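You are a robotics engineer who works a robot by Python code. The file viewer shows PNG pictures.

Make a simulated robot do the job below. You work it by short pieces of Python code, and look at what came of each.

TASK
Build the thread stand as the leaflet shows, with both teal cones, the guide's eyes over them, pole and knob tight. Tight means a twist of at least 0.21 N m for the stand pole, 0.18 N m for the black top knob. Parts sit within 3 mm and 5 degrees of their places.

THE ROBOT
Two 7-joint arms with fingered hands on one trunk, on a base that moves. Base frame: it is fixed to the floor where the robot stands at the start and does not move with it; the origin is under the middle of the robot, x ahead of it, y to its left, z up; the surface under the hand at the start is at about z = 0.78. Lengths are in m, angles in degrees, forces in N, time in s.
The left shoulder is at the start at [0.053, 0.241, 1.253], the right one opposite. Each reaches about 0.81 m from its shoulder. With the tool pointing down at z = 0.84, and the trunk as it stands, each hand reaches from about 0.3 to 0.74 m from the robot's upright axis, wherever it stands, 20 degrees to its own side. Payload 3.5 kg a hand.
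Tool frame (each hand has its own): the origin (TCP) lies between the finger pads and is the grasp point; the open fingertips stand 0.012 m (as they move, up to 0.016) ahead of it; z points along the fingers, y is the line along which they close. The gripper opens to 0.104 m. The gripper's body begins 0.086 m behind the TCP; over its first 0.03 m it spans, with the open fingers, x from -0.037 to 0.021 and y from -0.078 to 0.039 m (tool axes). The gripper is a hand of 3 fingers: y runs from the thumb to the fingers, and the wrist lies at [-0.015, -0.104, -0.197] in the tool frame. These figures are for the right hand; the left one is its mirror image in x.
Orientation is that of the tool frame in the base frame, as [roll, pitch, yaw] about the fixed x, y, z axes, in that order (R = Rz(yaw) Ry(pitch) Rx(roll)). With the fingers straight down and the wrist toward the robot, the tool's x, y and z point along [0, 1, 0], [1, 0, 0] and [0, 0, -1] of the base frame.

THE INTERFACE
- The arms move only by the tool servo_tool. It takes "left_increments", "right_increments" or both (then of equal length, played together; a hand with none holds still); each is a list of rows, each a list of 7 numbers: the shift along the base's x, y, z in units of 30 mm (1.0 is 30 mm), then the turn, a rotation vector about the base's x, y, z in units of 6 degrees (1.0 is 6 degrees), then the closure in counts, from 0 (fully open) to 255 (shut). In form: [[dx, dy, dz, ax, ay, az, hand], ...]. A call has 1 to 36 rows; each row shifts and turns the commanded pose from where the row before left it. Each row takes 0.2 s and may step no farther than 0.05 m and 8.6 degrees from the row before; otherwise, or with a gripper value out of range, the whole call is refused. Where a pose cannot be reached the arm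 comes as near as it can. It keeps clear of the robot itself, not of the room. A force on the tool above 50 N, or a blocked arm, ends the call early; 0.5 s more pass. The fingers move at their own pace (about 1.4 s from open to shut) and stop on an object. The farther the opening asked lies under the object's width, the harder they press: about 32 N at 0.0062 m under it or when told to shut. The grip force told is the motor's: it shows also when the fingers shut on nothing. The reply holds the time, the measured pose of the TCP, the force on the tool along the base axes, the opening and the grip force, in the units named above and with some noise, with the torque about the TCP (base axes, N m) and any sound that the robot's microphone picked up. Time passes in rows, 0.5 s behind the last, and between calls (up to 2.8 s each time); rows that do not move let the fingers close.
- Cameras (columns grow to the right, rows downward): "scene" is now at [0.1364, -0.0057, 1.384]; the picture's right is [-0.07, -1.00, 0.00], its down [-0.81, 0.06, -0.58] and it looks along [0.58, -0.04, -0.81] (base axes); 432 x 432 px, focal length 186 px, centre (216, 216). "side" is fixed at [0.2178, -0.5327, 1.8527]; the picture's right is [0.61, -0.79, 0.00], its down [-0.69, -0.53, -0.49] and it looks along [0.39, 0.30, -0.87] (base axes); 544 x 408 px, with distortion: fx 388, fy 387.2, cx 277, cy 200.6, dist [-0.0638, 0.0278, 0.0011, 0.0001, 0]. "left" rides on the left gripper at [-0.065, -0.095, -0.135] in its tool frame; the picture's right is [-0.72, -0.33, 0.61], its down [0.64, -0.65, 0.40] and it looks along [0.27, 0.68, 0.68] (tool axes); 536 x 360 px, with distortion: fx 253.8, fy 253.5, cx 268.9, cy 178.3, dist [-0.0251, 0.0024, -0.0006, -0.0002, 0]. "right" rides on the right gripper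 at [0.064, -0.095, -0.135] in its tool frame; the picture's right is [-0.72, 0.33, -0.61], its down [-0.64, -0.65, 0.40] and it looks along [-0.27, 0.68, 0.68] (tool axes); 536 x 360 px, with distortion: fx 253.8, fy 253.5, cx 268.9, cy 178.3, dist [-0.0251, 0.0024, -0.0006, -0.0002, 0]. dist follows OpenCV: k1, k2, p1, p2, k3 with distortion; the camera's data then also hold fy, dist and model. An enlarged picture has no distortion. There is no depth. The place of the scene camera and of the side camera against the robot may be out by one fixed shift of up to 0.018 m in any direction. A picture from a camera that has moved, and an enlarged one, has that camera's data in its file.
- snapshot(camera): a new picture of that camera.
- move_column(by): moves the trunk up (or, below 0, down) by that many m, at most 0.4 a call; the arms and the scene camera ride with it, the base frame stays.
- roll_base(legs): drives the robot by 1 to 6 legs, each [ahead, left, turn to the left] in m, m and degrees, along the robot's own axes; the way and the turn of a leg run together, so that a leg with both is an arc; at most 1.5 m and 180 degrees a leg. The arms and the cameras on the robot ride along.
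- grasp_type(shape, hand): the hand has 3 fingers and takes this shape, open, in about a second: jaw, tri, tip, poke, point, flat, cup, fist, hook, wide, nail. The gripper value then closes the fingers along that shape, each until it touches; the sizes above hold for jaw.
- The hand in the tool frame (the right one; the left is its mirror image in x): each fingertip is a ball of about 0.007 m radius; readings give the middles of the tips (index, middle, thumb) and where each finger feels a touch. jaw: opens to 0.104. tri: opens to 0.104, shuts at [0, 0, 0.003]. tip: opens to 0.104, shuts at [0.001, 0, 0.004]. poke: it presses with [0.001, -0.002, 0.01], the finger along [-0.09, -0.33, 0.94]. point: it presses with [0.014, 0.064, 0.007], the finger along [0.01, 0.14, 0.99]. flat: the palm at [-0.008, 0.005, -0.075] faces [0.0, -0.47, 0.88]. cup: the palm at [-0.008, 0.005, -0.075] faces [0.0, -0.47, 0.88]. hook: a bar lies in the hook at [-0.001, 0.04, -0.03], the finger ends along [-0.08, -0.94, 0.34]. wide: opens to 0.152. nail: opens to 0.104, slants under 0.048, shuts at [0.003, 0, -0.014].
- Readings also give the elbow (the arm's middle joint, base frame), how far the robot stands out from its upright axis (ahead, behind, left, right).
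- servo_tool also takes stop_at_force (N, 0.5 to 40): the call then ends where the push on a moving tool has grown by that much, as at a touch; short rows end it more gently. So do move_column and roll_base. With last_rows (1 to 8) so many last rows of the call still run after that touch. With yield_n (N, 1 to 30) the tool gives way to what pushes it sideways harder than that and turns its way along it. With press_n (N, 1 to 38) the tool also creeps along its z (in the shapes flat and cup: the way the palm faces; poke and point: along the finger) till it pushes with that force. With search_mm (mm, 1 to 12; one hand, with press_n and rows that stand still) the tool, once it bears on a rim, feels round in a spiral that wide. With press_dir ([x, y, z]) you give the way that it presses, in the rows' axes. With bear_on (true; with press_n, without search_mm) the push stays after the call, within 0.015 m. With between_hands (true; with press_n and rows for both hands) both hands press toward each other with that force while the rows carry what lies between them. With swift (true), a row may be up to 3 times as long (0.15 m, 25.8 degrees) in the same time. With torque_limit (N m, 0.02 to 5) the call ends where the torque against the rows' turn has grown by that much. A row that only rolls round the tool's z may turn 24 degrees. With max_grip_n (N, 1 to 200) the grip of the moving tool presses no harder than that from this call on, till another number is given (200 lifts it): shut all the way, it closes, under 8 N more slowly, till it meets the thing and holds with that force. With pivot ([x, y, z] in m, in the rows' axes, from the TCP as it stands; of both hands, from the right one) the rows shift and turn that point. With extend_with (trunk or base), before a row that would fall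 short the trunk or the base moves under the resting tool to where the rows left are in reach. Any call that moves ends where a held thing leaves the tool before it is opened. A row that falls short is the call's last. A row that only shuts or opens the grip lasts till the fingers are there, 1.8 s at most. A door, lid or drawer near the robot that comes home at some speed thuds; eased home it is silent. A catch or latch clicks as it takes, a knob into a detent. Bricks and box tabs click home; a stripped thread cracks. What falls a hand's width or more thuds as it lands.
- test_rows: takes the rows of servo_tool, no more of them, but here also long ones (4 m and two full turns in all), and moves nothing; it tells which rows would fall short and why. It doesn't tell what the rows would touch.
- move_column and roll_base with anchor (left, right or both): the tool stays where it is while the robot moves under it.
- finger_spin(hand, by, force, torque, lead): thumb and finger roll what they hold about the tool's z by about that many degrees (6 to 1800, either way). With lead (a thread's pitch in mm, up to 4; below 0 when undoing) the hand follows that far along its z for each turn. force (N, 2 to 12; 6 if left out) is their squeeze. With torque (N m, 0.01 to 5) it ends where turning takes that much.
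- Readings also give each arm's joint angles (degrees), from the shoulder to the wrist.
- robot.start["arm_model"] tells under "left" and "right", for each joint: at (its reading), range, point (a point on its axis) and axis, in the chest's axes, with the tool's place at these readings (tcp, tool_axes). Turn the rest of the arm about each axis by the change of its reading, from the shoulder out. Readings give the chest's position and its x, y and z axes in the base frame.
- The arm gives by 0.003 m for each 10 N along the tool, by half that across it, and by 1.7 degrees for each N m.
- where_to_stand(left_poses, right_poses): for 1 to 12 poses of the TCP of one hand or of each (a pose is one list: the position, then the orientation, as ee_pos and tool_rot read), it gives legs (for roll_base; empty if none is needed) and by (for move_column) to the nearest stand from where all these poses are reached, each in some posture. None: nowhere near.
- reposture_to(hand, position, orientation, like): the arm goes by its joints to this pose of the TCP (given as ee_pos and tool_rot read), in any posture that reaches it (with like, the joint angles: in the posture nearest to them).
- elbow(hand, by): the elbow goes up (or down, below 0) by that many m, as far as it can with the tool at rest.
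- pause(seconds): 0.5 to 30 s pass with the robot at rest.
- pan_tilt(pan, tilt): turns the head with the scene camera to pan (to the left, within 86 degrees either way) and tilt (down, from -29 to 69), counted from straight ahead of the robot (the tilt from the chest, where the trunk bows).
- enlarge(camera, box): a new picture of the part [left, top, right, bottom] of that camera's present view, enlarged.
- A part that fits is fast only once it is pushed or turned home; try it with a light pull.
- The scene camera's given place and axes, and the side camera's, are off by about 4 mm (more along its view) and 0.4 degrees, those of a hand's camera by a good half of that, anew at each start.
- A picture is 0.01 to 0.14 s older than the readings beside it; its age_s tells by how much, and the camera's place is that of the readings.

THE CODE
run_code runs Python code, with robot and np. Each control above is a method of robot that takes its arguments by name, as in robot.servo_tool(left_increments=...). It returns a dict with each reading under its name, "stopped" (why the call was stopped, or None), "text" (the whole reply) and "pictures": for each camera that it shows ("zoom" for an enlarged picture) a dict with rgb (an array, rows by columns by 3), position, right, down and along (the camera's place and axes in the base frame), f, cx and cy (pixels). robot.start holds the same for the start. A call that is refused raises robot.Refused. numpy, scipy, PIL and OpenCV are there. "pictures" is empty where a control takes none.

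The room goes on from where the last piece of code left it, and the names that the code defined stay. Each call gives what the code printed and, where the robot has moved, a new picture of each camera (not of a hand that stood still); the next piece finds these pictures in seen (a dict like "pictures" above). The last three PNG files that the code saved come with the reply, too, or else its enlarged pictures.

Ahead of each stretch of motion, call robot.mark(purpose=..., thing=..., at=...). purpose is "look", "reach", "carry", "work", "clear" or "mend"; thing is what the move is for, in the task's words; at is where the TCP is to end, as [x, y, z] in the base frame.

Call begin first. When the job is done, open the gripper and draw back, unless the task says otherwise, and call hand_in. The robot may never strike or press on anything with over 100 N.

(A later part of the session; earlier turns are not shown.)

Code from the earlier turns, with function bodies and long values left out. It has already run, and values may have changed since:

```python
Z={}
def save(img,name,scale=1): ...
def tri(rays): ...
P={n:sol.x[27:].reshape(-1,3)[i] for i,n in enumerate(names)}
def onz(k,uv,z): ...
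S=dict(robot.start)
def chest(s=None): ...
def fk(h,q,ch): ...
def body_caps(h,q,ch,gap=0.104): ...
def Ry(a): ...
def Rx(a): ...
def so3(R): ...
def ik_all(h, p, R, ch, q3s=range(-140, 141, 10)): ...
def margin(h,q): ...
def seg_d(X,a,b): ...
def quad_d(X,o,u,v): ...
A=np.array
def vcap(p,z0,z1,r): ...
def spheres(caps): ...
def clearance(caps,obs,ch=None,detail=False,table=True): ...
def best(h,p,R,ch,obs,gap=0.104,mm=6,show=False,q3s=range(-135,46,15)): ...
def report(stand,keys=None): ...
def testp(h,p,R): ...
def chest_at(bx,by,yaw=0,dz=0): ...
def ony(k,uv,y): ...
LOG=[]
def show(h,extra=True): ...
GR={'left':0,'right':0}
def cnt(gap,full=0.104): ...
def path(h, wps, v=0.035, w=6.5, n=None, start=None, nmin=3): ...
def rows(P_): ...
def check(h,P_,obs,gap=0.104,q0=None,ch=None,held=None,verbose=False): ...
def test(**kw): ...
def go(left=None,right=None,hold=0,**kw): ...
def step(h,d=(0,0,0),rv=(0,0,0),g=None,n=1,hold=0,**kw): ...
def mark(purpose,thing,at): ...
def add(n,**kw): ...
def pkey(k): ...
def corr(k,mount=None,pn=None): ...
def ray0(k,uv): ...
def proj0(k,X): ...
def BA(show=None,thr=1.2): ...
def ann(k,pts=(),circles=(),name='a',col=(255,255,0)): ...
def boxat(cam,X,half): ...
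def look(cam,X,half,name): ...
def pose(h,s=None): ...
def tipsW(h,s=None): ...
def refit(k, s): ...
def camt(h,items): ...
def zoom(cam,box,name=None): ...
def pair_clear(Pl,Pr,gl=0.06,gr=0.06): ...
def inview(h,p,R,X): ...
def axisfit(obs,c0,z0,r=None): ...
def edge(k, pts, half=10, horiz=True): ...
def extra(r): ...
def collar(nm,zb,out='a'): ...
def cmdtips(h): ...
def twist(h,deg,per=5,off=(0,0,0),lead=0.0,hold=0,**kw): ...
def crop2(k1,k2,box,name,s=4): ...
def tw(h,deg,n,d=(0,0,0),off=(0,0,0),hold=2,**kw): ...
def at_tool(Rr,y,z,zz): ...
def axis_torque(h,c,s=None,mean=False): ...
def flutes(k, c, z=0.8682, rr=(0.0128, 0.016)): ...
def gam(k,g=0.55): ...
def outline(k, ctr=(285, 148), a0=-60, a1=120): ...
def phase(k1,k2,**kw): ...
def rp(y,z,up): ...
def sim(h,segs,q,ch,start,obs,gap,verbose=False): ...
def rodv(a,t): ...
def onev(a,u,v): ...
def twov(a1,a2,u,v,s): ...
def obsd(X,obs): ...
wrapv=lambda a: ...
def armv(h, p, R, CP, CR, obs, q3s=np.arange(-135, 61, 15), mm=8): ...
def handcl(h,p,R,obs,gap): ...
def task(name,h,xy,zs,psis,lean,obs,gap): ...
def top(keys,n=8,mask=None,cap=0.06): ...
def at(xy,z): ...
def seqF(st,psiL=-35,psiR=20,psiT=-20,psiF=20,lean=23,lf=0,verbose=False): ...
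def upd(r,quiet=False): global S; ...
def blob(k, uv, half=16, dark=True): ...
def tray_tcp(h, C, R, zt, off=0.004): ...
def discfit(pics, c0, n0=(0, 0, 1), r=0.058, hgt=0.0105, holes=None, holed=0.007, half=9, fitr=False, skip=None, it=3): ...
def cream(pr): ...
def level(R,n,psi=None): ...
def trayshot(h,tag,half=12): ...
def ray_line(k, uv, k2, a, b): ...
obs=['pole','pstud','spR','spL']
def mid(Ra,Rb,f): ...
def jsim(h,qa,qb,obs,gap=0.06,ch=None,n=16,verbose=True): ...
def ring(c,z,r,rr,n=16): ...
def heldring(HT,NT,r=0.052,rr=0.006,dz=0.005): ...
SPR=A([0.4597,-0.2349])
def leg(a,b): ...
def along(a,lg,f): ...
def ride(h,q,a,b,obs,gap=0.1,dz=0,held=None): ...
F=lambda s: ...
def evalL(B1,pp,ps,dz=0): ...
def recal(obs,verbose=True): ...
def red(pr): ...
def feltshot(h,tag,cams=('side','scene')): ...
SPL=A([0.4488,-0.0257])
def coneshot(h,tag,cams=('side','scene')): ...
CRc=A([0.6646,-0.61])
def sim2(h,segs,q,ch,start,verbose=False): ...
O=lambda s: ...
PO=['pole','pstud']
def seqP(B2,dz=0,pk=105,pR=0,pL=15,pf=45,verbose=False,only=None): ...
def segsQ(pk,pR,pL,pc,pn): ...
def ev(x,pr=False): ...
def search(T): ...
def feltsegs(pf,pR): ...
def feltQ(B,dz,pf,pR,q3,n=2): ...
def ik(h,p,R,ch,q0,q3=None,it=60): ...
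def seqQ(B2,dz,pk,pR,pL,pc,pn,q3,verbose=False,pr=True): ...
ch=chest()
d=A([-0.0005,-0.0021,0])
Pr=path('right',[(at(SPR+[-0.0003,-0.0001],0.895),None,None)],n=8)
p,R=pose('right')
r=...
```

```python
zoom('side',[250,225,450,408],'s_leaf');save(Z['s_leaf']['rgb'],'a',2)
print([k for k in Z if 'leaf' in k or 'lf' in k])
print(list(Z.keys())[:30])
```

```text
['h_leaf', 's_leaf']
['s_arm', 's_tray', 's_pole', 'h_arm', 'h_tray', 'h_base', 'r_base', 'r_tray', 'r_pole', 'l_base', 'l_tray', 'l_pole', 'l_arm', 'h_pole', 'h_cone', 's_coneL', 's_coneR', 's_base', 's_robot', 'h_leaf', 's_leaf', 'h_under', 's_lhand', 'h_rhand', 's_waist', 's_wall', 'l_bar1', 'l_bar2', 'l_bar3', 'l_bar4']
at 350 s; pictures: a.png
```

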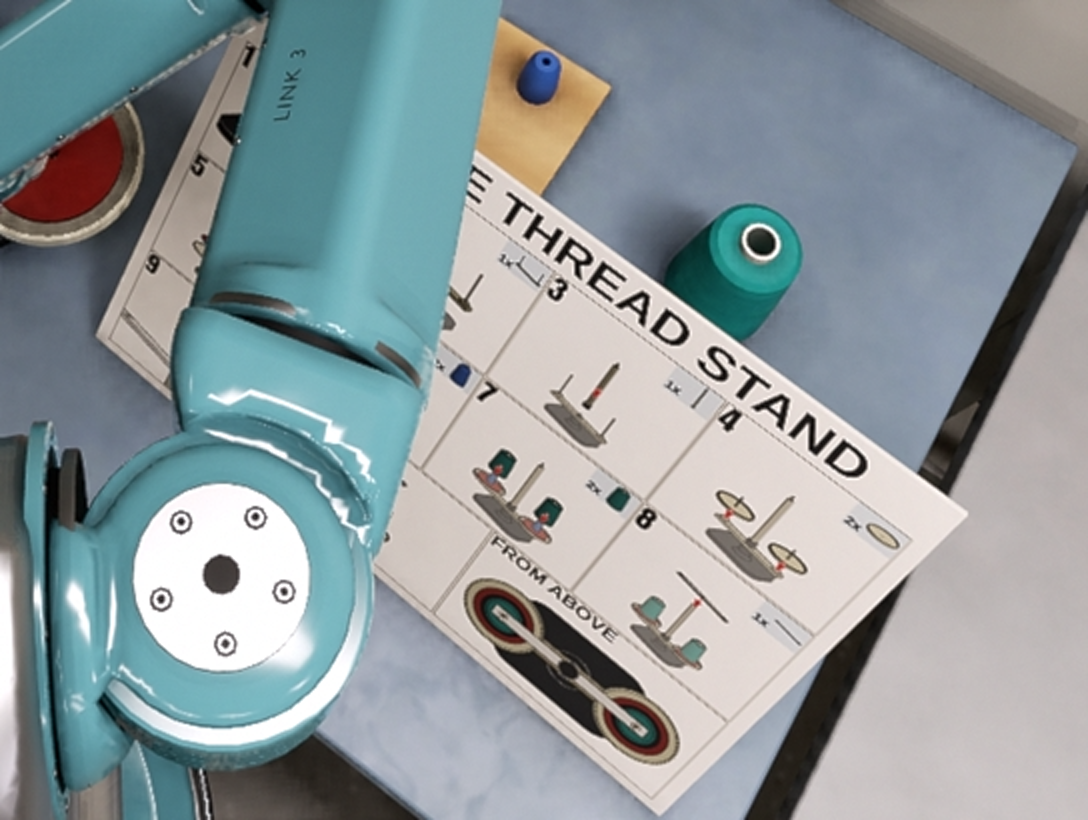

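```python
seenl=set()
for L in LOG:
    for h in('left','right'):
        if h+'_shape' in L:
            key=(h,L[h+'_shape'],round(L[h+'_finger_gap']/0.004))
            if key not in seenl:
                seenl.add(key);print(h,L[h+'_shape'],L[h+'_finger_gap'],L[h+'_grasp_force'],L[h+'_fingertips'],L.get(h+'_touch'))
```

```text
left jaw 0.0507 0.1 [[-0.0065, 0.0318, 0.004], [0.0109, 0.0332, 0.0039], [0.0001, -0.0326, 0.0032]] None
right jaw 0.1035 0.1 [[0.0063, 0.0578, 0.0033], [-0.0108, 0.0593, 0.0041], [0.0002, -0.0587, 0.0021]] None
left jaw 0.0465 0.1 [[-0.0056, 0.0299, 0.0047], [0.011, 0.03, 0.0043], [-0.0002, -0.0309, 0.0031]] None
left jaw 0.0252 25.0 [[-0.0057, 0.0205, 0.0042], [0.0102, 0.0213, 0.0034], [0.0003, -0.0187, 0.0031]] [[-0.0059, 0.0165, 0.0038], [0.0108, 0.0167, 0.0033], [-0.0004, -0.0138, 0.0031]]
right tip 0.1032 0.2 [[0.0014, 0.0575, 0.0033], [-0.0093, -0.004, -0.0461], [0.0002, -0.0587, 0.0021]] None
left jaw 0.0808 0.0 [[-0.0062, 0.0472, 0.0047], [0.011, 0.047, 0.004], [0.0004, -0.0479, 0.0027]] None
right tip 0.0456 0.1 [[-0.0003, 0.0302, 0.0038], [-0.0092, -0.0043, -0.0469], [-0.0004, -0.0305, 0.0033]] None
right tip 0.0408 0.1 [[0.0002, 0.0269, 0.0041], [-0.0092, -0.0043, -0.0469], [0.0005, -0.0279, 0.0025]] None
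right tip 0.0288 0.1 [[-0.0003, 0.0202, 0.0043], [-0.0092, -0.0043, -0.0469], [-0.0003, -0.0228, 0.0025]] None
right tip 0.0134 20.0 [[0.0006, 0.0103, 0.0032], [-0.0094, -0.0028, -0.0508], [0.0005, -0.0167, 0.0029]] [[-0.0005, 0.0055, 0.0043], None, [-0.001, -0.0122, 0.0025]]
right tip 0.0197 0.0 [[0.0003, 0.0182, 0.0054], [-0.0088, -0.0031, -0.0479], [0.0006, -0.0194, 0.0029]] [None, [-0.003, 0.0042, -0.0285], None]
right tip 0.0246 0.2 [[-0.0001, 0.0188, 0.0039], [-0.0094, -0.0036, -0.0471], [0.0005, -0.0205, 0.0031]] None
right tip 0.0001 9.0 [[0.0015, -0.0007, 0.0026], [-0.008, -0.0024, -0.0591], [-0.0053, -0.0068, 0.0017]] None
right tip 0.0326 0.1 [[0.0005, 0.0227, 0.0038], [-0.0096, -0.0039, -0.0484], [0.0, -0.0242, 0.0027]] None
right tip 0.0078 30.0 [[0.0027, -0.0048, -0.0009], [-0.0094, -0.0019, -0.0585], [0.014, 0.0131, -0.0084]] [[0.0021, -0.004, -0.0042], None, None]
right tri 0.0956 0.1 [[0.0059, 0.0501, 0.0045], [-0.0093, 0.05, 0.0055], [0.0009, -0.0557, 0.0024]] None
right tri 0.0335 0.1 [[0.0098, 0.0241, 0.0034], [-0.0087, 0.0235, 0.0043], [-0.0002, -0.0259, 0.0031]] None
right tri 0.0121 16.5 [[0.0082, 0.0102, 0.0025], [-0.0092, 0.0119, 0.0039], [0.0013, -0.014, 0.002]] [[0.0044, 0.0067, 0.003], [-0.0067, 0.0083, 0.004], [0.0004, -0.0085, 0.0029]]
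right tri 0.0096 23.7 [[0.0094, 0.0088, 0.0023], [-0.0082, 0.0122, 0.004], [-0.0008, -0.0143, 0.0013]] [[0.0047, 0.0074, 0.0029], [-0.005, 0.0093, 0.0058], [-0.0013, -0.0082, 0.002]]
right tri 0.0583 0.0 [[0.0093, 0.037, 0.0046], [-0.0092, 0.0369, 0.0041], [0.0004, -0.0379, 0.0016]] None
right tri 0.0391 0.1 [[0.009, 0.0264, 0.0035], [-0.0091, 0.0272, 0.0036], [0.0009, -0.0281, 0.0038]] None
right tri 0.0291 0.0 [[0.0082, 0.0204, 0.0042], [-0.0087, 0.0199, 0.0038], [0.0002, -0.02, 0.002]] None
right tri 0.025 0.1 [[0.0078, 0.0162, 0.0033], [-0.0101, 0.0173, 0.0021], [0.002, -0.0151, 0.0019]] [None, None, [0.0012, -0.0106, 0.0034]]
right tri 0.0172 32.2 [[0.0066, 0.0139, 0.003], [-0.0088, 0.0139, 0.0025], [0.0005, -0.0133, 0.0023]] [[0.0077, 0.0101, 0.0032], [-0.0093, 0.0101, 0.0033], [0.0, -0.0081, 0.003]]
right hook 0.04 0.0 [[0.0079, 0.0352, -0.0144], [-0.011, 0.0416, -0.0083], [0.0485, 0.0484, -0.0431]] None
left jaw 0.0447 0.2 [[-0.006, 0.0288, 0.0039], [0.0108, 0.0293, 0.0042], [0.0003, -0.0308, 0.003]] None
right hook 0.0082 7.2 [[0.0069, 0.0075, -0.0412], [-0.0097, 0.0024, -0.0459], [0.0512, 0.0467, -0.0418]] [[0.0102, 0.0261, -0.0638], [-0.0095, 0.0263, -0.0619], [0.0276, 0.0147, -0.0631]]
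right hook 0.0028 15.9 [[0.0082, 0.0043, -0.0487], [-0.0107, 0.0026, -0.0533], [0.0507, 0.0467, -0.0413]] [[0.0098, 0.0265, -0.0639], [-0.01, 0.0265, -0.0624], [0.028, 0.0152, -0.0632]]
right hook 0.0 31.9 [[0.0076, 0.0024, -0.0582], [-0.0095, 0.0012, -0.0589], [0.0517, 0.0463, -0.041]] [[0.0084, 0.0055, -0.0604], [-0.0099, 0.0248, -0.0624], [0.0278, 0.0131, -0.0655]]
left jaw 0.0216 31.9 [[-0.0061, 0.0181, 0.0043], [0.0097, 0.018, 0.003], [0.0003, -0.0203, 0.003]] [[-0.0063, 0.0152, 0.004], [0.0104, 0.0148, 0.0033], [0.0002, -0.0153, 0.0029]]
left jaw 0.097 0.1 [[-0.006, 0.0589, 0.0034], [0.0123, 0.0587, 0.004], [0.0005, -0.059, 0.0008]] None
left wide 0.1503 0.1 [[-0.0058, 0.0827, -0.0123], [0.0113, 0.0806, -0.0122], [0.0001, -0.0838, -0.0153]] None
left wide 0.1332 0.1 [[-0.0066, 0.0661, -0.0036], [0.0107, 0.0705, -0.0047], [0.0004, -0.064, -0.0025]] None
left wide 0.1112 9.5 [[-0.007, 0.06, 0.0019], [0.0111, 0.0603, 0.0029], [-0.0013, -0.0633, -0.0009]] [[-0.0061, 0.0533, -0.0031], [0.0104, 0.0551, 0.0011], [-0.0006, -0.0578, -0.0045]]
left wide 0.1093 0.0 [[-0.0063, 0.0614, 0.0004], [0.0113, 0.062, 0.0031], [-0.0006, -0.062, -0.0003]] None
left wide 0.1498 0.0 [[-0.0055, 0.0818, -0.0136], [0.0104, 0.0822, -0.0114], [0.0, -0.0824, -0.0144]] None
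left wide 0.1051 0.0 [[-0.0062, 0.0591, 0.0027], [0.0112, 0.0597, 0.0028], [0.0005, -0.0602, 0.0003]] None
right wide 0.1277 0.0 [[0.0058, 0.0815, -0.0146], [-0.0113, 0.0798, -0.0116], [0.0076, -0.0763, -0.009]] None
right wide 0.152 0.1 [[0.0064, 0.0822, -0.0147], [-0.01, 0.0832, -0.0134], [0.0007, -0.084, -0.0154]] None
right wide 0.1076 15.4 [[0.0058, 0.0577, 0.0032], [-0.0109, 0.0566, 0.0041], [0.0011, -0.0651, -0.001]] [[0.0061, 0.0525, 0.001], [-0.0088, 0.0518, 0.0035], [0.0, -0.0599, -0.0028]]
right wide 0.1464 0.0 [[0.0057, 0.0796, -0.0112], [-0.0108, 0.0797, -0.0106], [0.0001, -0.0815, -0.013]] None
right wide 0.1044 0.2 [[0.0058, 0.059, 0.0027], [-0.0106, 0.0586, 0.0036], [0.0, -0.06, 0.0025]] None
left wide 0.0981 0.0 [[-0.0062, 0.0587, 0.0032], [0.0109, 0.0576, 0.0046], [-0.0002, -0.0587, 0.002]] None
left wide 0.0843 7.2 [[-0.0052, 0.0526, 0.0043], [0.0112, 0.0497, 0.0037], [-0.0012, -0.0466, 0.0031]] [[-0.0061, 0.0455, 0.0005], [0.0102, 0.0446, 0.004], [-0.0008, -0.041, 0.0032]]
left wide 0.0808 7.1 [[-0.0067, 0.052, 0.0048], [0.011, 0.0498, 0.0046], [-0.0001, -0.0447, 0.0022]] [[-0.0062, 0.046, -0.0005], [0.0108, 0.0453, 0.0039], [-0.0001, -0.0397, 0.0025]]
left wide 0.0871 0.1 [[-0.0068, 0.049, 0.0058], [0.0119, 0.0488, 0.0037], [-0.0007, -0.0497, 0.0032]] None
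left wide 0.0618 18.3 [[-0.0052, 0.0367, 0.0078], [0.0112, 0.0335, 0.0039], [-0.0006, -0.0321, 0.0023]] [[-0.0066, 0.0279, -0.0139], [0.0109, 0.0272, 0.0042], [-0.0007, -0.0271, 0.0033]]
left wide 0.0511 18.0 [[-0.0066, 0.0358, 0.0045], [0.0117, 0.0338, 0.005], [-0.0008, -0.0295, 0.003]] [[-0.0058, 0.03, 0.0049], [0.0112, 0.0305, 0.0051], [-0.0005, -0.0249, 0.0029]]
right wide 0.0982 0.0 [[0.0055, 0.0572, 0.0032], [-0.0106, 0.0586, 0.0036], [0.0002, -0.059, 0.0024]] None
right wide 0.0788 6.9 [[0.0058, 0.0473, 0.0035], [-0.0112, 0.0478, 0.0037], [-0.0002, -0.0487, 0.0037]] [[0.0056, 0.0424, 0.0046], [-0.0095, 0.0427, 0.0036], [0.0006, -0.0432, 0.0033]]
at 350 s; pictures: none, as the robot has not moved
```

```python
r=upd(robot.grasp_type(shape='tri',hand='right'));GR['right']=0.;show('right')
p,R=pose('right');pl1=P['plug1'][:2]
g1=cnt(0.045)
Pr=path('right',[(at(SPR,0.995),O(5),None),(at((0.55,-0.245),1.075),O(-10),60),(at((0.665,-0.315),1.05),O(-44),g1),(at(pl1,0.97),O(-92),g1),(at(pl1,0.86),O(-92),g1)],v=0.035,w=7.5)
q=check('right',Pr,obs,gap=0.08,verbose=True);test(right=Pr)
```

```text
right p [0.4592, -0.2344, 0.898] rot [179.3, -0.3, 95.3] F [-0.1, -0.6, -0.3] T [0.0, 0.03, -0.01] gap 0.1027 grip 0.1
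   q [94.0, 24.9, -125.6, 129.6, 44.7, -96.5, 151.3] elbow [0.562, -0.3942, 1.2288] tips [[0.0095, 0.0576, 0.0025], [-0.0095, 0.0591, 0.004], [0.0003, -0.0602, 0.0021]] chest [0.1058, -0.3368, 1.2539] t 351.1
0 [ 0.461 -0.234  0.911] True (0.013, 'spR', 'backI') [  95.   25. -124.  131.   46.  -97.  151.] [ 0.564 -0.395  1.237]
1 [ 0.46  -0.234  0.939] True (0.029, 'spR', 'th2') [  99.   27. -122.  134.   51.  -99.  150.] [ 0.566 -0.4    1.255]
2 [ 0.46  -0.234  0.973] True (0.034, 'spR', 'th2') [ 103.   28. -118.  137.   57. -100.  148.] [ 0.567 -0.408  1.277]
3 [ 0.461 -0.235  1.002] True (0.045, 'spR', 'th2') [ 107.   29. -114.  138.   63. -101.  147.] [ 0.567 -0.415  1.296]
4 [ 0.478 -0.237  1.032] True (0.059, 'spR', 'th2') [ 111.   33. -111.  137.   69. -103.  145.] [ 0.569 -0.433  1.314]
5 [ 0.509 -0.24   1.058] True (0.053, 'leafB', 'mid2') [ 114.   37. -109.  133.   72. -103.  139.] [ 0.571 -0.459  1.327]
6 [ 0.541 -0.243  1.074] True (0.06, 'leafB', 'mid2') [ 116.   41. -109.  129.   73. -103.  135.] [ 0.572 -0.479  1.332]
7 [ 0.568 -0.25   1.074] True (0.068, 'leafB', 'mid2') [ 116.   43. -110.  124.   74. -103.  134.] [ 0.573 -0.488  1.329]
8 [ 0.598 -0.263  1.071] True (0.064, 'leafB', 'th2') [ 116.   45. -111.  120.   73. -104.  135.] [ 0.575 -0.5    1.324]
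9 [ 0.628 -0.281  1.065] True (0.059, 'leafB', 'th2') [ 115.   47. -113.  115.   73. -104.  135.] [ 0.576 -0.513  1.318]
10 [ 0.652 -0.299  1.058] True (0.066, 'leafB', 'th2') [ 114.   49. -114.  111.   73. -104.  136.] [ 0.577 -0.522  1.312]
11 [ 0.665 -0.315  1.05 ] True (0.074, 'leafB', 'th2') [ 113.   50. -114.  108.   74. -105.  139.] [ 0.578 -0.527  1.307]
12 [ 0.67  -0.329  1.043] True (0.078, 'leafB', 'th2') [ 112.   51. -115.  105.   76. -107.  143.] [ 0.578 -0.53   1.302]
13 [ 0.675 -0.345  1.034] True (0.084, 'leafB', 'th2') [ 111.   52. -115.  103.   77. -107.  148.] [ 0.579 -0.535  1.296]
14 [ 0.679 -0.361  1.023] True (0.091, 'leafB', 'th2') [ 110.   53. -115.  101.   79. -108.  152.] [ 0.579 -0.54   1.29 ]
15 [ 0.682 -0.375  1.012] True (0.098, 'leafB', 'th2') [ 108.   54. -116.   99.   81. -108.  156.] [ 0.579 -0.543  1.283]
16 [ 0.684 -0.386  0.998] True (0.101, 'leafB', 'flange') [ 106.   54. -116.   95.   83. -108.  161.] [ 0.58  -0.544  1.276]
17 [ 0.685 -0.393  0.982] True (0.097, 'leafB', 'flange') [ 103.   54. -116.   92.   85. -107.  165.] [ 0.581 -0.541  1.268]
18 [ 0.686 -0.394  0.963] True (0.092, 'leafB', 'flange') [ 101.   53. -116.   88.   87. -105.  168.] [ 0.582 -0.535  1.259]
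19 [ 0.686 -0.394  0.934] True (0.081, 'leafB', 'flange') [  97.   51. -116.   86.   85. -101.  168.] [ 0.583 -0.528  1.246]
20 [ 0.686 -0.394  0.897] True (0.074, 'leafB', 'flange') [  93.   49. -117.   82.   84.  -97.  168.] [ 0.583 -0.517  1.229]
21 [ 0.686 -0.394  0.869] True (0.07, 'leafB', 'flange') [  89.   47. -118.   79.   84.  -94.  168.] [ 0.581 -0.508  1.215]
22 [ 0.686 -0.394  0.86 ] True (0.069, 'leafB', 'flange') [  88.   46. -118.   78.   83.  -93.  168.] [ 0.581 -0.505  1.21 ]
rows 23 min clearance ((0.013, 'spR', 'backI'), 0, True) ik fails [] end q [  88.   46. -118.   78.   83.  -93.  168.] elbow [ 0.581 -0.505  1.21 ]
every row is in reach
at 351 s; pictures: scene, right, side
```

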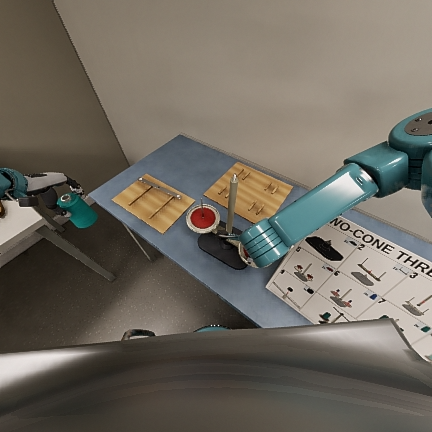

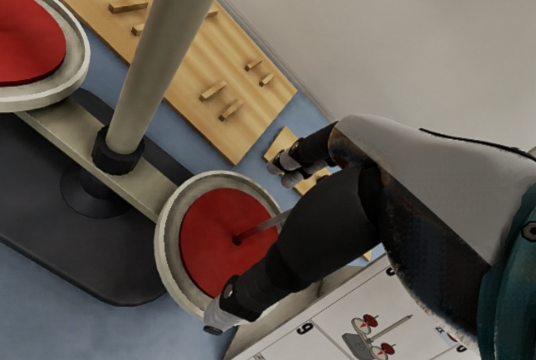

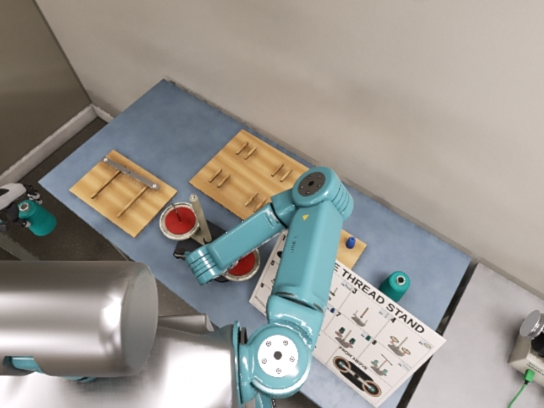

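```python
g1=cnt(0.036);PK=-88
Pr=path('right',[(at(SPR,0.995),O(5),None),(at((0.55,-0.245),1.075),O(-10),60),(at((0.665,-0.315),1.05),O(-44),g1),(at(pl1,0.97),O(PK),g1),(at(pl1,0.855),O(PK),g1)],v=0.033,w=7.5)
q=check('right',Pr,['pole','pstud','plug2','knob'],gap=0.06)
check('right',[Pr[-1],(at(pl1,0.816),O(PK),g1)],['plug2','knob'],gap=0.036,q0=q,verbose=True)
mark('reach','blue plug (first)',at(pl1,0.816))
r=go(right=Pr)
look('right',at(pl1,0.815),0.07,'r_p1');ann('r_p1',[P['plug1'],P['plug2'],P['knob']],[(P['plug1'],0.007,(0,0,1)),(at(pl1,0.787),0.01375,(0,0,1))],name='a')
```

```text
rows 23 min clearance ((0.022, 'plug2', 'idx2'), 22, True) ik fails [] end q [  88.   47. -119.   79.   81.  -91.  166.] elbow [ 0.581 -0.506  1.209]
0 [ 0.686 -0.394  0.816] True (0.007, 'plug2', 'idx2') [  83.   43. -119.   73.   81.  -87.  165.] [ 0.576 -0.491  1.186]
rows 1 min clearance ((0.007, 'plug2', 'idx2'), 0, True) ik fails [] end q [  83.   43. -119.   73.   81.  -87.  165.] elbow [ 0.576 -0.491  1.186]
right p [0.6864, -0.3954, 0.8527] rot [179.8, -0.2, 1.8] F [-0.4, -0.2, 0.6] T [0.01, -0.01, -0.01] gap 0.0359 grip 0.0
   q [87.1, 46.4, -117.9, 78.3, 80.8, -91.6, 166.1] elbow [0.578, -0.5042, 1.205] tips [[0.0092, 0.0252, 0.0042], [-0.0095, 0.0252, 0.0041], [0.0005, -0.026, 0.0028]] chest [0.1052, -0.3374, 1.2532] t 356.2
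  * left_touch : [[-0.0045, 0.0304, 0.0055], [0.0113, 0.0302, 0.0035], [-0.0002, -0.0253, 0.0028]]
  * right joints allow a turn about the tool's z of : [10.0, -140.0]
at 356 s; pictures: scene, right, side, a.png
```

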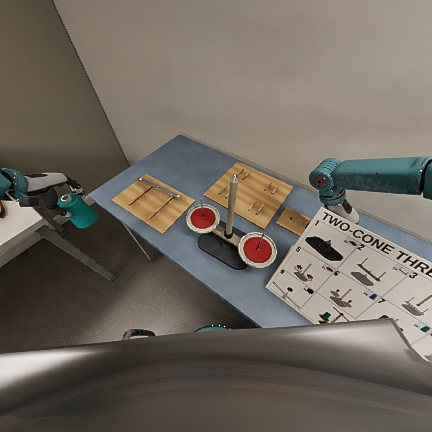

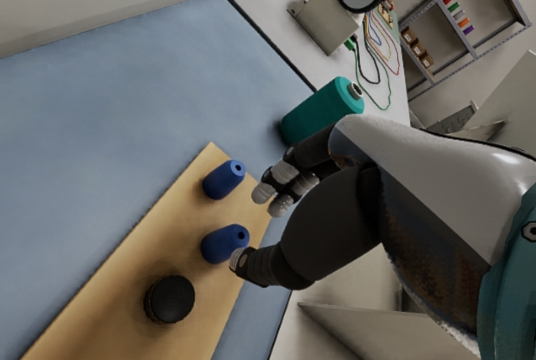

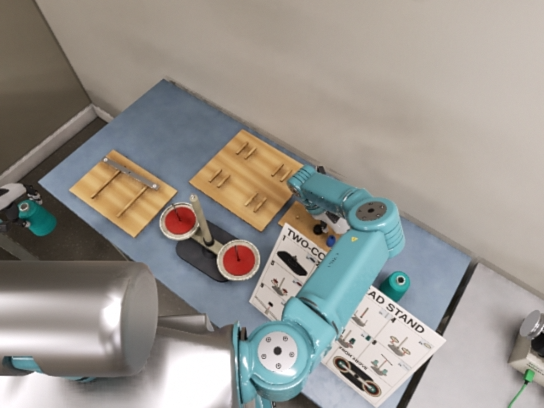

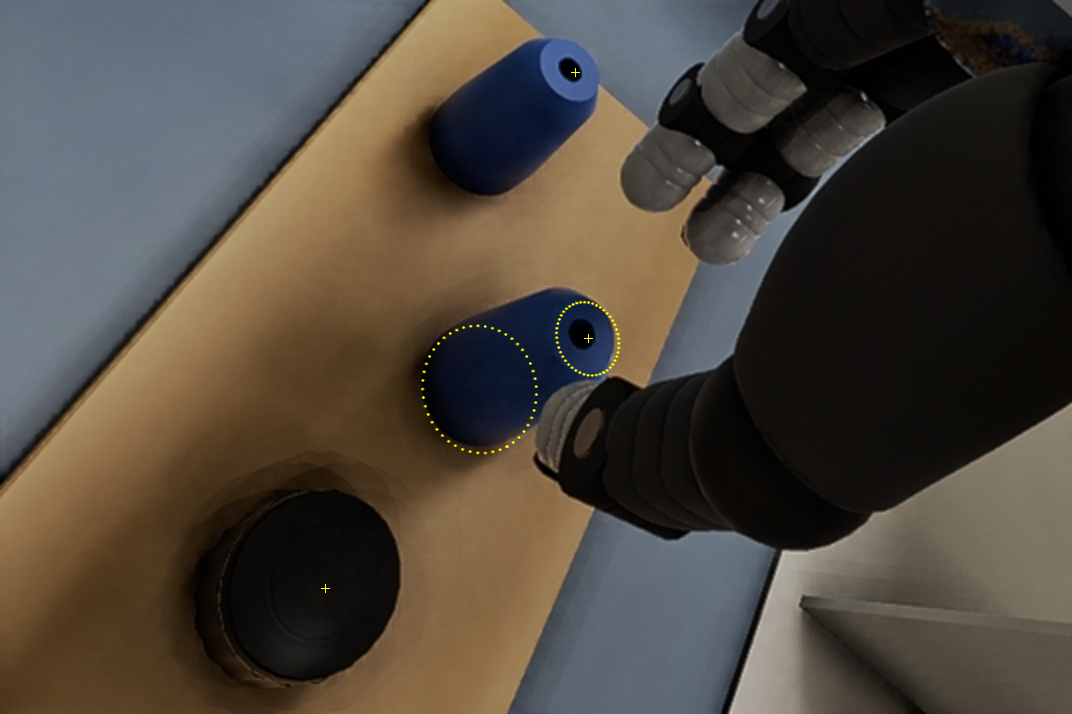

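```python
for nm,uv in(('plug1',(581,334)),('plug2',(570,69))):
    b=blob('r_p1',uv,26);print(nm,b,onz('r_p1',b,0.8302).round(4),P[nm])
print(onz('r_p1',(314,584),0.805))
look('right',at(CRc,0.84),0.075,'r_cR');ann('r_cR',[at(CRc,0.891)],[(at(CRc,0.891),0.0115,(0,0,1)),(at(CRc,0.879),0.02675,(0,0,1)),(at(CRc,0.787),0.03275,(0,0,1))],name='a')
look('side',at(CRc,0.86),0.06,'s_cR');ann('s_cR',[at(CRc,0.891)],[(at(CRc,0.891),0.0115,(0,0,1)),(at(CRc,0.879),0.02675,(0,0,1)),(at(CRc,0.787),0.03275,(0,0,1))],name='b')
look('right',at(P['knob'],0.80),0.025,'r_kn');ann('r_kn',[P['knob']],[(P['knob'],0.015,(0,0,1))],name='c')
```

```text
plug1 (np.float64(580.9), np.float64(334.4)) [ 0.6873 -0.3941  0.8302] [ 0.6856 -0.3945  0.8302]
plug2 (np.float64(565.2), np.float64(74.4)) [ 0.7186 -0.4408  0.8302] [ 0.7169 -0.4432  0.8302]
[ 0.6987 -0.3409  0.805 ]
at 356 s; pictures: a.png, b.png, c.png
```

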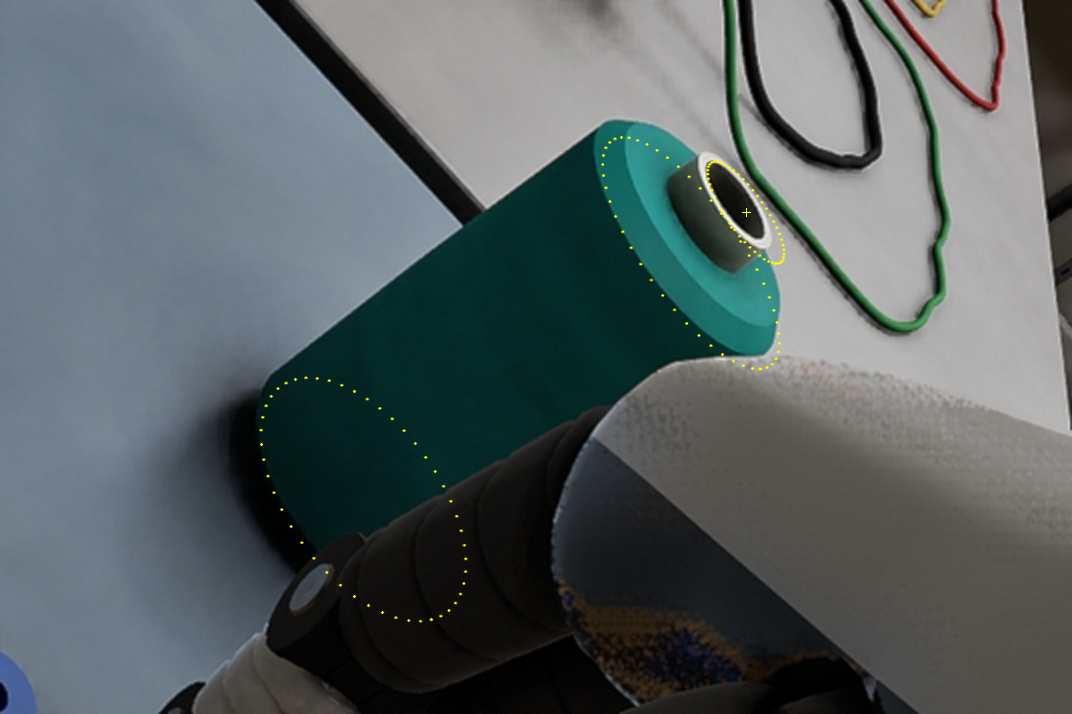

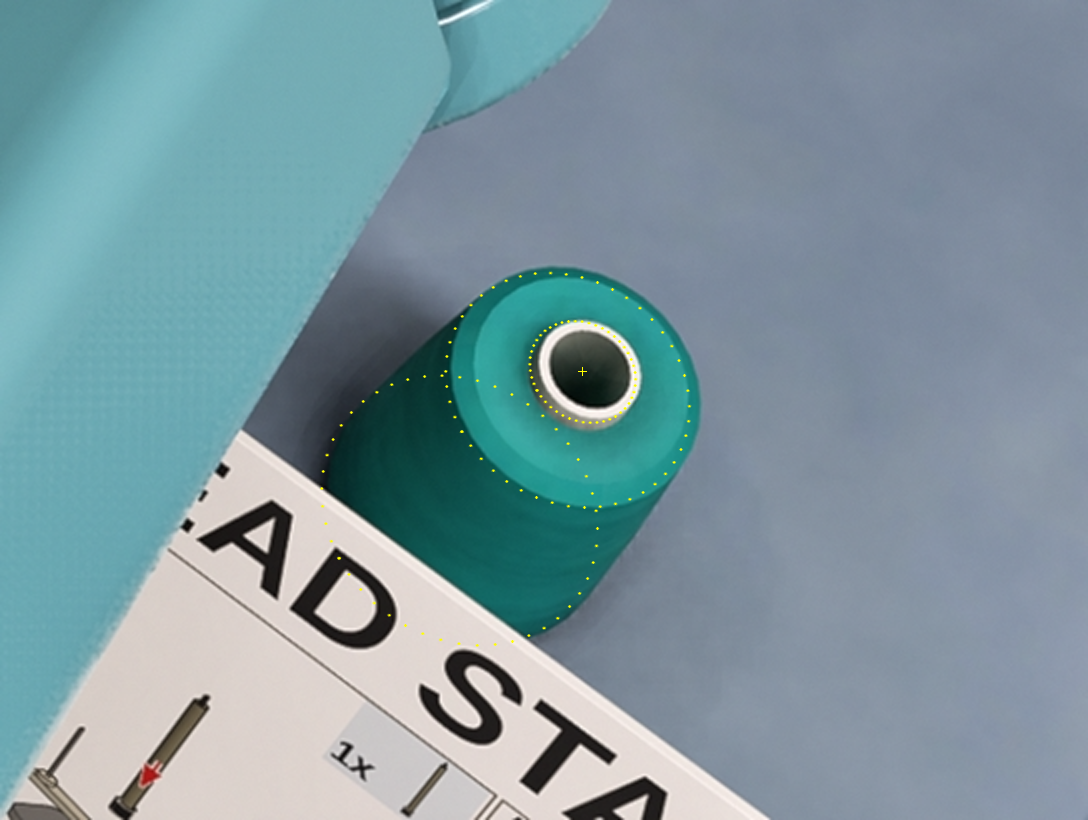

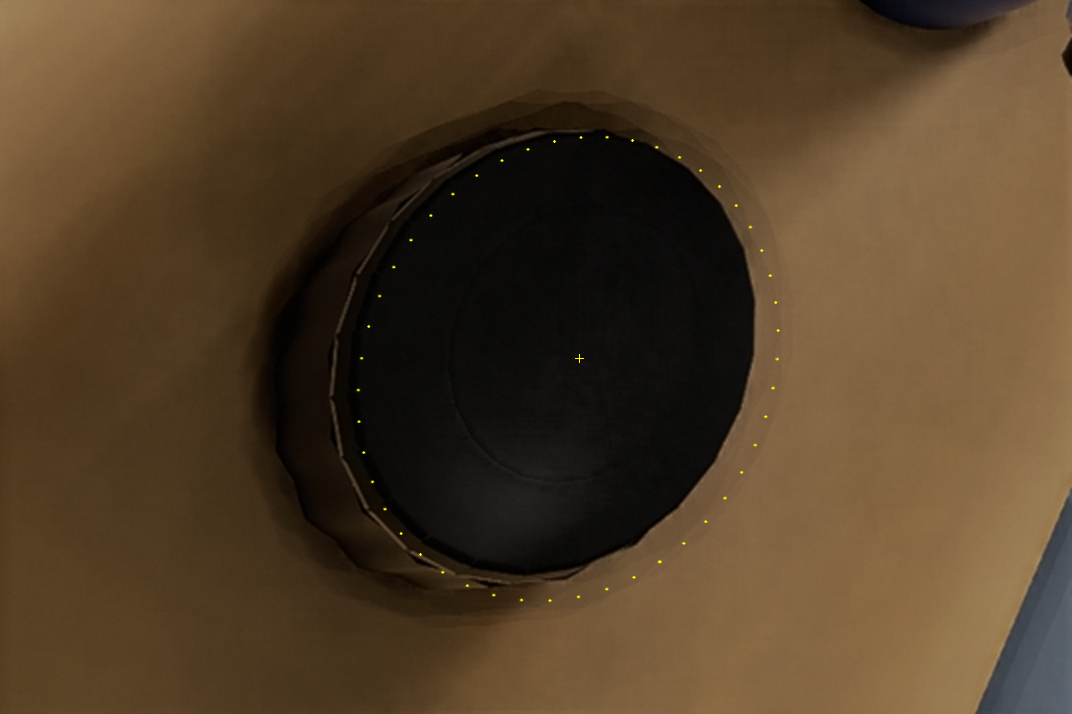

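```python
p,R=pose('right');print(p,S['right_ee_pos'],fk('right',S['right_joint angles'],chest())[0])
for k in('r_p1','r_cR','r_kn'): print(k,Z[k]['position'],p+R@A([0.064,-0.095,-0.135]))
X=tri([ray0('r_cR',(735,201)),ray0('s_cR',(589.5,371))]);print(X,onz('s_cR',(589.5,371),0.891),onz('r_cR',(735,201),0.891))
```

```text
[ 0.6869 -0.3952  0.8528] [0.6864, -0.3954, 0.8527] [ 0.6871 -0.3951  0.8528]
r_p1 [ 0.7476 -0.2978  0.9875] [ 0.7475 -0.2978  0.9877]
r_cR [ 0.7476 -0.2978  0.9875] [ 0.7475 -0.2978  0.9877]
r_kn [ 0.7476 -0.2978  0.9875] [ 0.7475 -0.2978  0.9877]
[ 0.6668 -0.6114  0.89  ] [ 0.6656 -0.6111  0.891 ] [ 0.6679 -0.6092  0.891 ]
at 356 s; pictures: none, as the robot has not moved
```

```python
CRc=A([0.6666,-0.6110])
pl1=A([0.6870,-0.3944])
Pr=path('right',[(at(pl1,0.8165),O(PK),None)],n=4)
r=go(right=Pr)
p,R=pose('right');print(p)
r=step('right',g=cnt(0.008),n=1,max_grip_n=7)
p,R=pose('right');print(p,tipsW('right'))
look('right',at(pl1,0.812),0.035,'r_p2');ann('r_p2',[at(pl1,0.83)],[(at(pl1,0.83),0.007,(0,0,1)),(at(pl1,0.787),0.01375,(0,0,1))],name='a')
```

```text
right p [0.6849, -0.3943, 0.8163] rot [179.8, -0.2, 1.8] F [-0.1, 0.1, 0.3] T [-0.02, -0.04, 0.02] gap 0.0359 grip 0.0
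   q [81.8, 43.3, -117.5, 72.5, 79.8, -87.7, 165.4] elbow [0.5726, -0.4918, 1.1845] tips [[0.0092, 0.0252, 0.0042], [-0.0095, 0.0252, 0.0041], [0.0005, -0.026, 0.0028]] chest [0.1052, -0.3374, 1.2532] t 357.4
  * left_touch : [[-0.0048, 0.0305, 0.005], [0.0126, 0.0305, 0.0035], [-0.0006, -0.0248, 0.0026]]
  * right joints allow a turn about the tool's z of : [20.0, -360.0]
[ 0.6857 -0.3947  0.8159]
right p [0.6848, -0.3944, 0.8167] rot [179.8, -0.2, 1.8] F [-0.2, 0.6, -0.3] T [0.0, -0.04, 0.0] gap 0.0192 grip 6.7
   q [81.9, 43.3, -117.5, 72.6, 79.8, -87.8, 165.5] elbow [0.5742, -0.4919, 1.186] tips [[0.0078, 0.0165, 0.0038], [-0.0093, 0.0148, 0.0023], [-0.0004, -0.0155, 0.0022]] chest [0.1052, -0.3374, 1.2532] t 358.6
  * left_mean force : [0.17, -0.11, -1.22]
  * left_touch : [[-0.0044, 0.0294, 0.0056], [0.012, 0.0298, 0.004], [-0.0001, -0.025, 0.003]]
  * right_mean force : [0.25, -0.2, 0.07]
  * right_touch : [[0.0072, 0.0123, 0.0037], [-0.0064, 0.0101, 0.0039], [0.001, -0.01, 0.0033]]
  * right joints allow a turn about the tool's z of : [20.0, -360.0]
[ 0.6857 -0.3945  0.8166] [array([ 0.694 , -0.4107,  0.8128]), array([ 0.6769, -0.4096,  0.8143]), array([ 0.6848, -0.379 ,  0.8143])]
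at 359 s; pictures: scene, right, side, a.png
```

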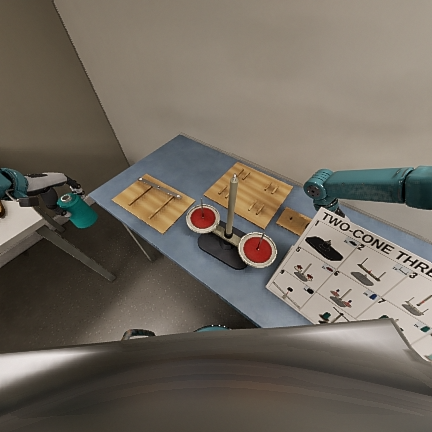

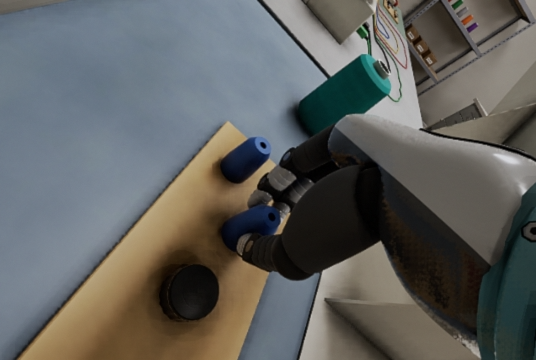

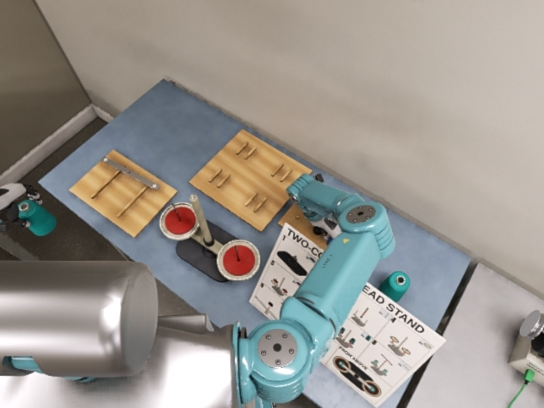

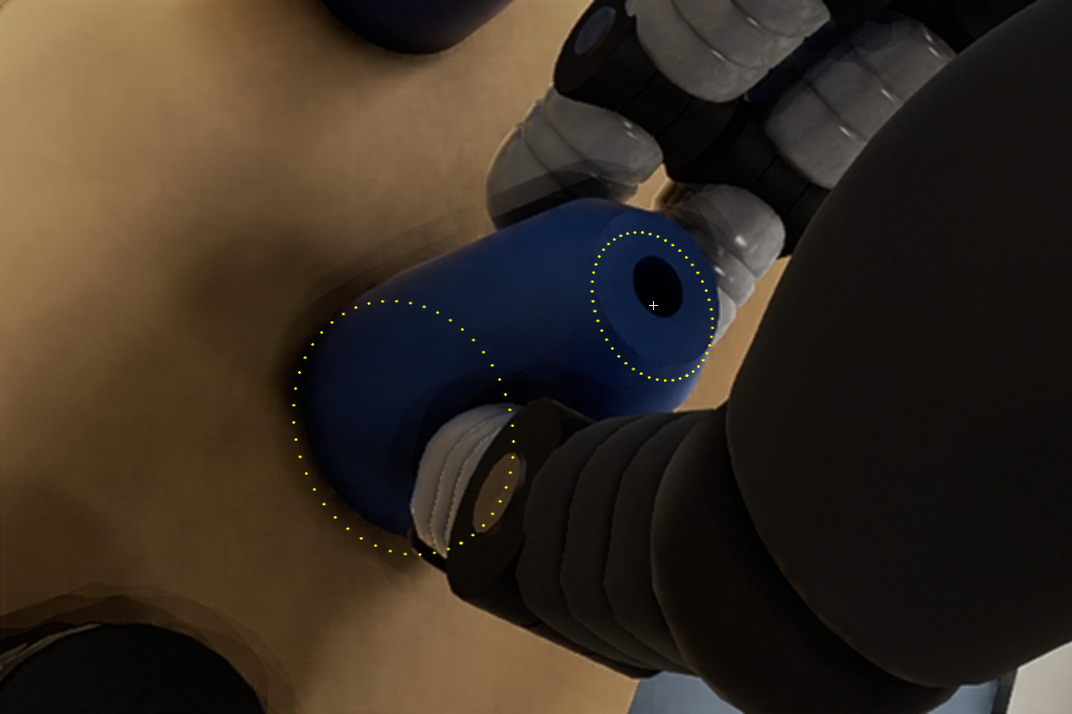

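```python
p,R=pose('right');ch=chest();hp=[([0,0,0],[0,0,0.02],0.014)]
for q3 in(-117,-128,-138):
  for pL in(-35,-22,-10):
    qs=[q for q in ik_all('right',p,R,ch,[q3]) if q[5]<0 and q[1]<120]
    out,q,cur=sim2('right',[('up',[(at(pl1,0.95),None),(at((0.66,-0.27),1.05),O(-53))],PO,0.03,hp),('>L',[(at((0.57,-0.09),1.07),O(pL-15)),(at((0.49,-0.035),1.06),O(pL)),(at(SPL,1.005),O(pL))],PO,0.03,hp),('down',[(at(SPL,0.896),None)],PO,0.03,hp)],qs[0],ch,(p,R))
    print(q3,pL,out,q.round(0))
```

```text
-117 -35 ['up:55(leafB/fore@0) m6j6 q3=-110', '>L:53(pole/backM@9) m2j6 q3=-107', 'down:15(pstud/elbow@4) m5j2 q3=-114'] [  86.  -18. -114.   48.   76.  -98.  145.]
-117 -22 ['up:55(leafB/fore@0) m6j6 q3=-110', '>L:57(pole/backM@10) m6j6 q3=-107', 'down:15(pstud/fore@4) m10j2 q3=-115'] [  88.  -13. -115.   60.   71.  -95.  141.]
-117 -10 ['up:55(leafB/fore@0) m6j6 q3=-110', '>L:62(pole/backM@9) m6j6 q3=-107', 'down:12(pstud/fore@4) m14j2 q3=-115'] [  89.   -9. -115.   69.   66.  -91.  137.]
-128 -35 ['up:58(leafB/fore@0) m5j7 q3=-121', '>L:53(pole/backM@9) m7j6 q3=-114', 'down:26(pstud/elbow@4) m4j2 q3=-122'] [  89.  -19. -122.   48.   84.  -95.  146.]
-128 -22 ['up:58(leafB/fore@0) m5j7 q3=-121', '>L:57(pole/backM@10) m12j2 q3=-114', 'down:26(pstud/fore@4) m8j2 q3=-122'] [  92.  -15. -122.   60.   79.  -90.  143.]
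-128 -10 ['up:58(leafB/fore@0) m5j7 q3=-121', '>L:62(pole/backM@9) m13j6 q3=-114', 'down:23(pstud/fore@4) m11j2 q3=-122'] [  94.  -12. -122.   69.   73.  -86.  138.]
-138 -35 ['up:59(leafB/fore@0) m5j7 q3=-131', '>L:53(pole/backM@9) m6j2 q3=-121', 'down:37(pstud/elbow@4) m2j2 q3=-129'] [  92.  -21. -129.   48.   92.  -91.  146.]
-138 -22 ['up:59(leafB/fore@0) m5j7 q3=-131', '>L:57(pole/backM@10) m10j2 q3=-120', 'down:37(pstud/fore@4) m5j2 q3=-128'] [  95.  -18. -128.   60.   86.  -86.  143.]
-138 -10 ['up:59(leafB/fore@0) m5j7 q3=-131', '>L:62(pole/backM@9) m13j2 q3=-120', 'down:34(pstud/fore@4) m9j2 q3=-128'] [  98.  -14. -128.   69.   80.  -81.  140.]
at 359 s; pictures: none, as the robot has not moved
```

```python
p,R=pose('right');PL=-22
Pr=path('right',[(p+[0,0,0.03],None,None),(at(pl1+[0,0.004],0.95),O(-82),None),(at((0.66,-0.27),1.05),O(-53),None),(at((0.57,-0.09),1.07),O(PL-15),None),(at((0.49,-0.035),1.055),O(PL),None),(at(SPL+[0.002,0],1.02),O(PL),None),(at(SPL,1.006),O(PL),None)],v=0.03,w=7)
q=check('right',Pr,obs,gap=0.03,held=hp);test(right=Pr)
mark('carry','blue plug (first)',at(SPL,0.896))
r=go(right=Pr)
p,R=pose('right');print(p)
ch=chest();print(clearance(body_caps('right',A(S['right_joint angles'],float),ch,0.03),PO,ch,detail=True))
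c=p+[0,0,-0.01]
for cam,k,hf in(('right','r_p3',0.04),('scene','h_p3',0.05),('left','l_p3',0.05)):
    try: look(cam,c,hf,k);ann(k,[p+[0,0,0.0135],at(SPL,0.966)],[(p+[0,0,0.0135],0.007,(0,0,1)),(p+[0,0,-0.0296],0.01375,(0,0,1))],name='abc'['rhl'.index(k[0])])
    except Exception as e: print(cam,e)
```

```text
rows 25 min clearance ((0.005, 'spL', 'held'), 24, True) ik fails [] end q [ 101.   -9. -107.   69.   78. -104.  140.] elbow [ 0.449 -0.252  1.27 ]
every row is in reach
right p [0.4465, -0.0266, 1.0062] rot [-179.9, 0.1, 67.9] F [-0.8, 0.8, -0.4] T [0.02, 0.01, 0.0] gap 0.0173 grip 6.8
   q [96.4, -8.0, -101.0, 69.9, 71.5, -108.7, 139.4] elbow [0.4547, -0.255, 1.2489] tips [[0.0083, 0.0148, 0.0047], [-0.0092, 0.0145, 0.0033], [-0.0002, -0.0157, 0.0027]] chest [0.1054, -0.3371, 1.2516] t 364.1
  * left_touch : [[-0.0054, 0.0303, 0.0053], [0.0124, 0.0297, 0.0034], [0.0001, -0.0254, 0.0026]]
  * right_touch : [[0.0082, 0.0108, 0.0041], [-0.0064, 0.0095, 0.0043], [0.0014, -0.0107, 0.0029]]
  * right joints allow a turn about the tool's z of : [40.0, -210.0]
[ 0.4471 -0.0264  1.006 ]
[(0.056, 'pole', 'backM'), (0.064, 'pstud', 'backM'), (0.152, 'self', 'elbow'), (0.18, 'leafB', 'upper')]
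at 364 s; pictures: scene, right, side, a.png, b.png, c.png
```

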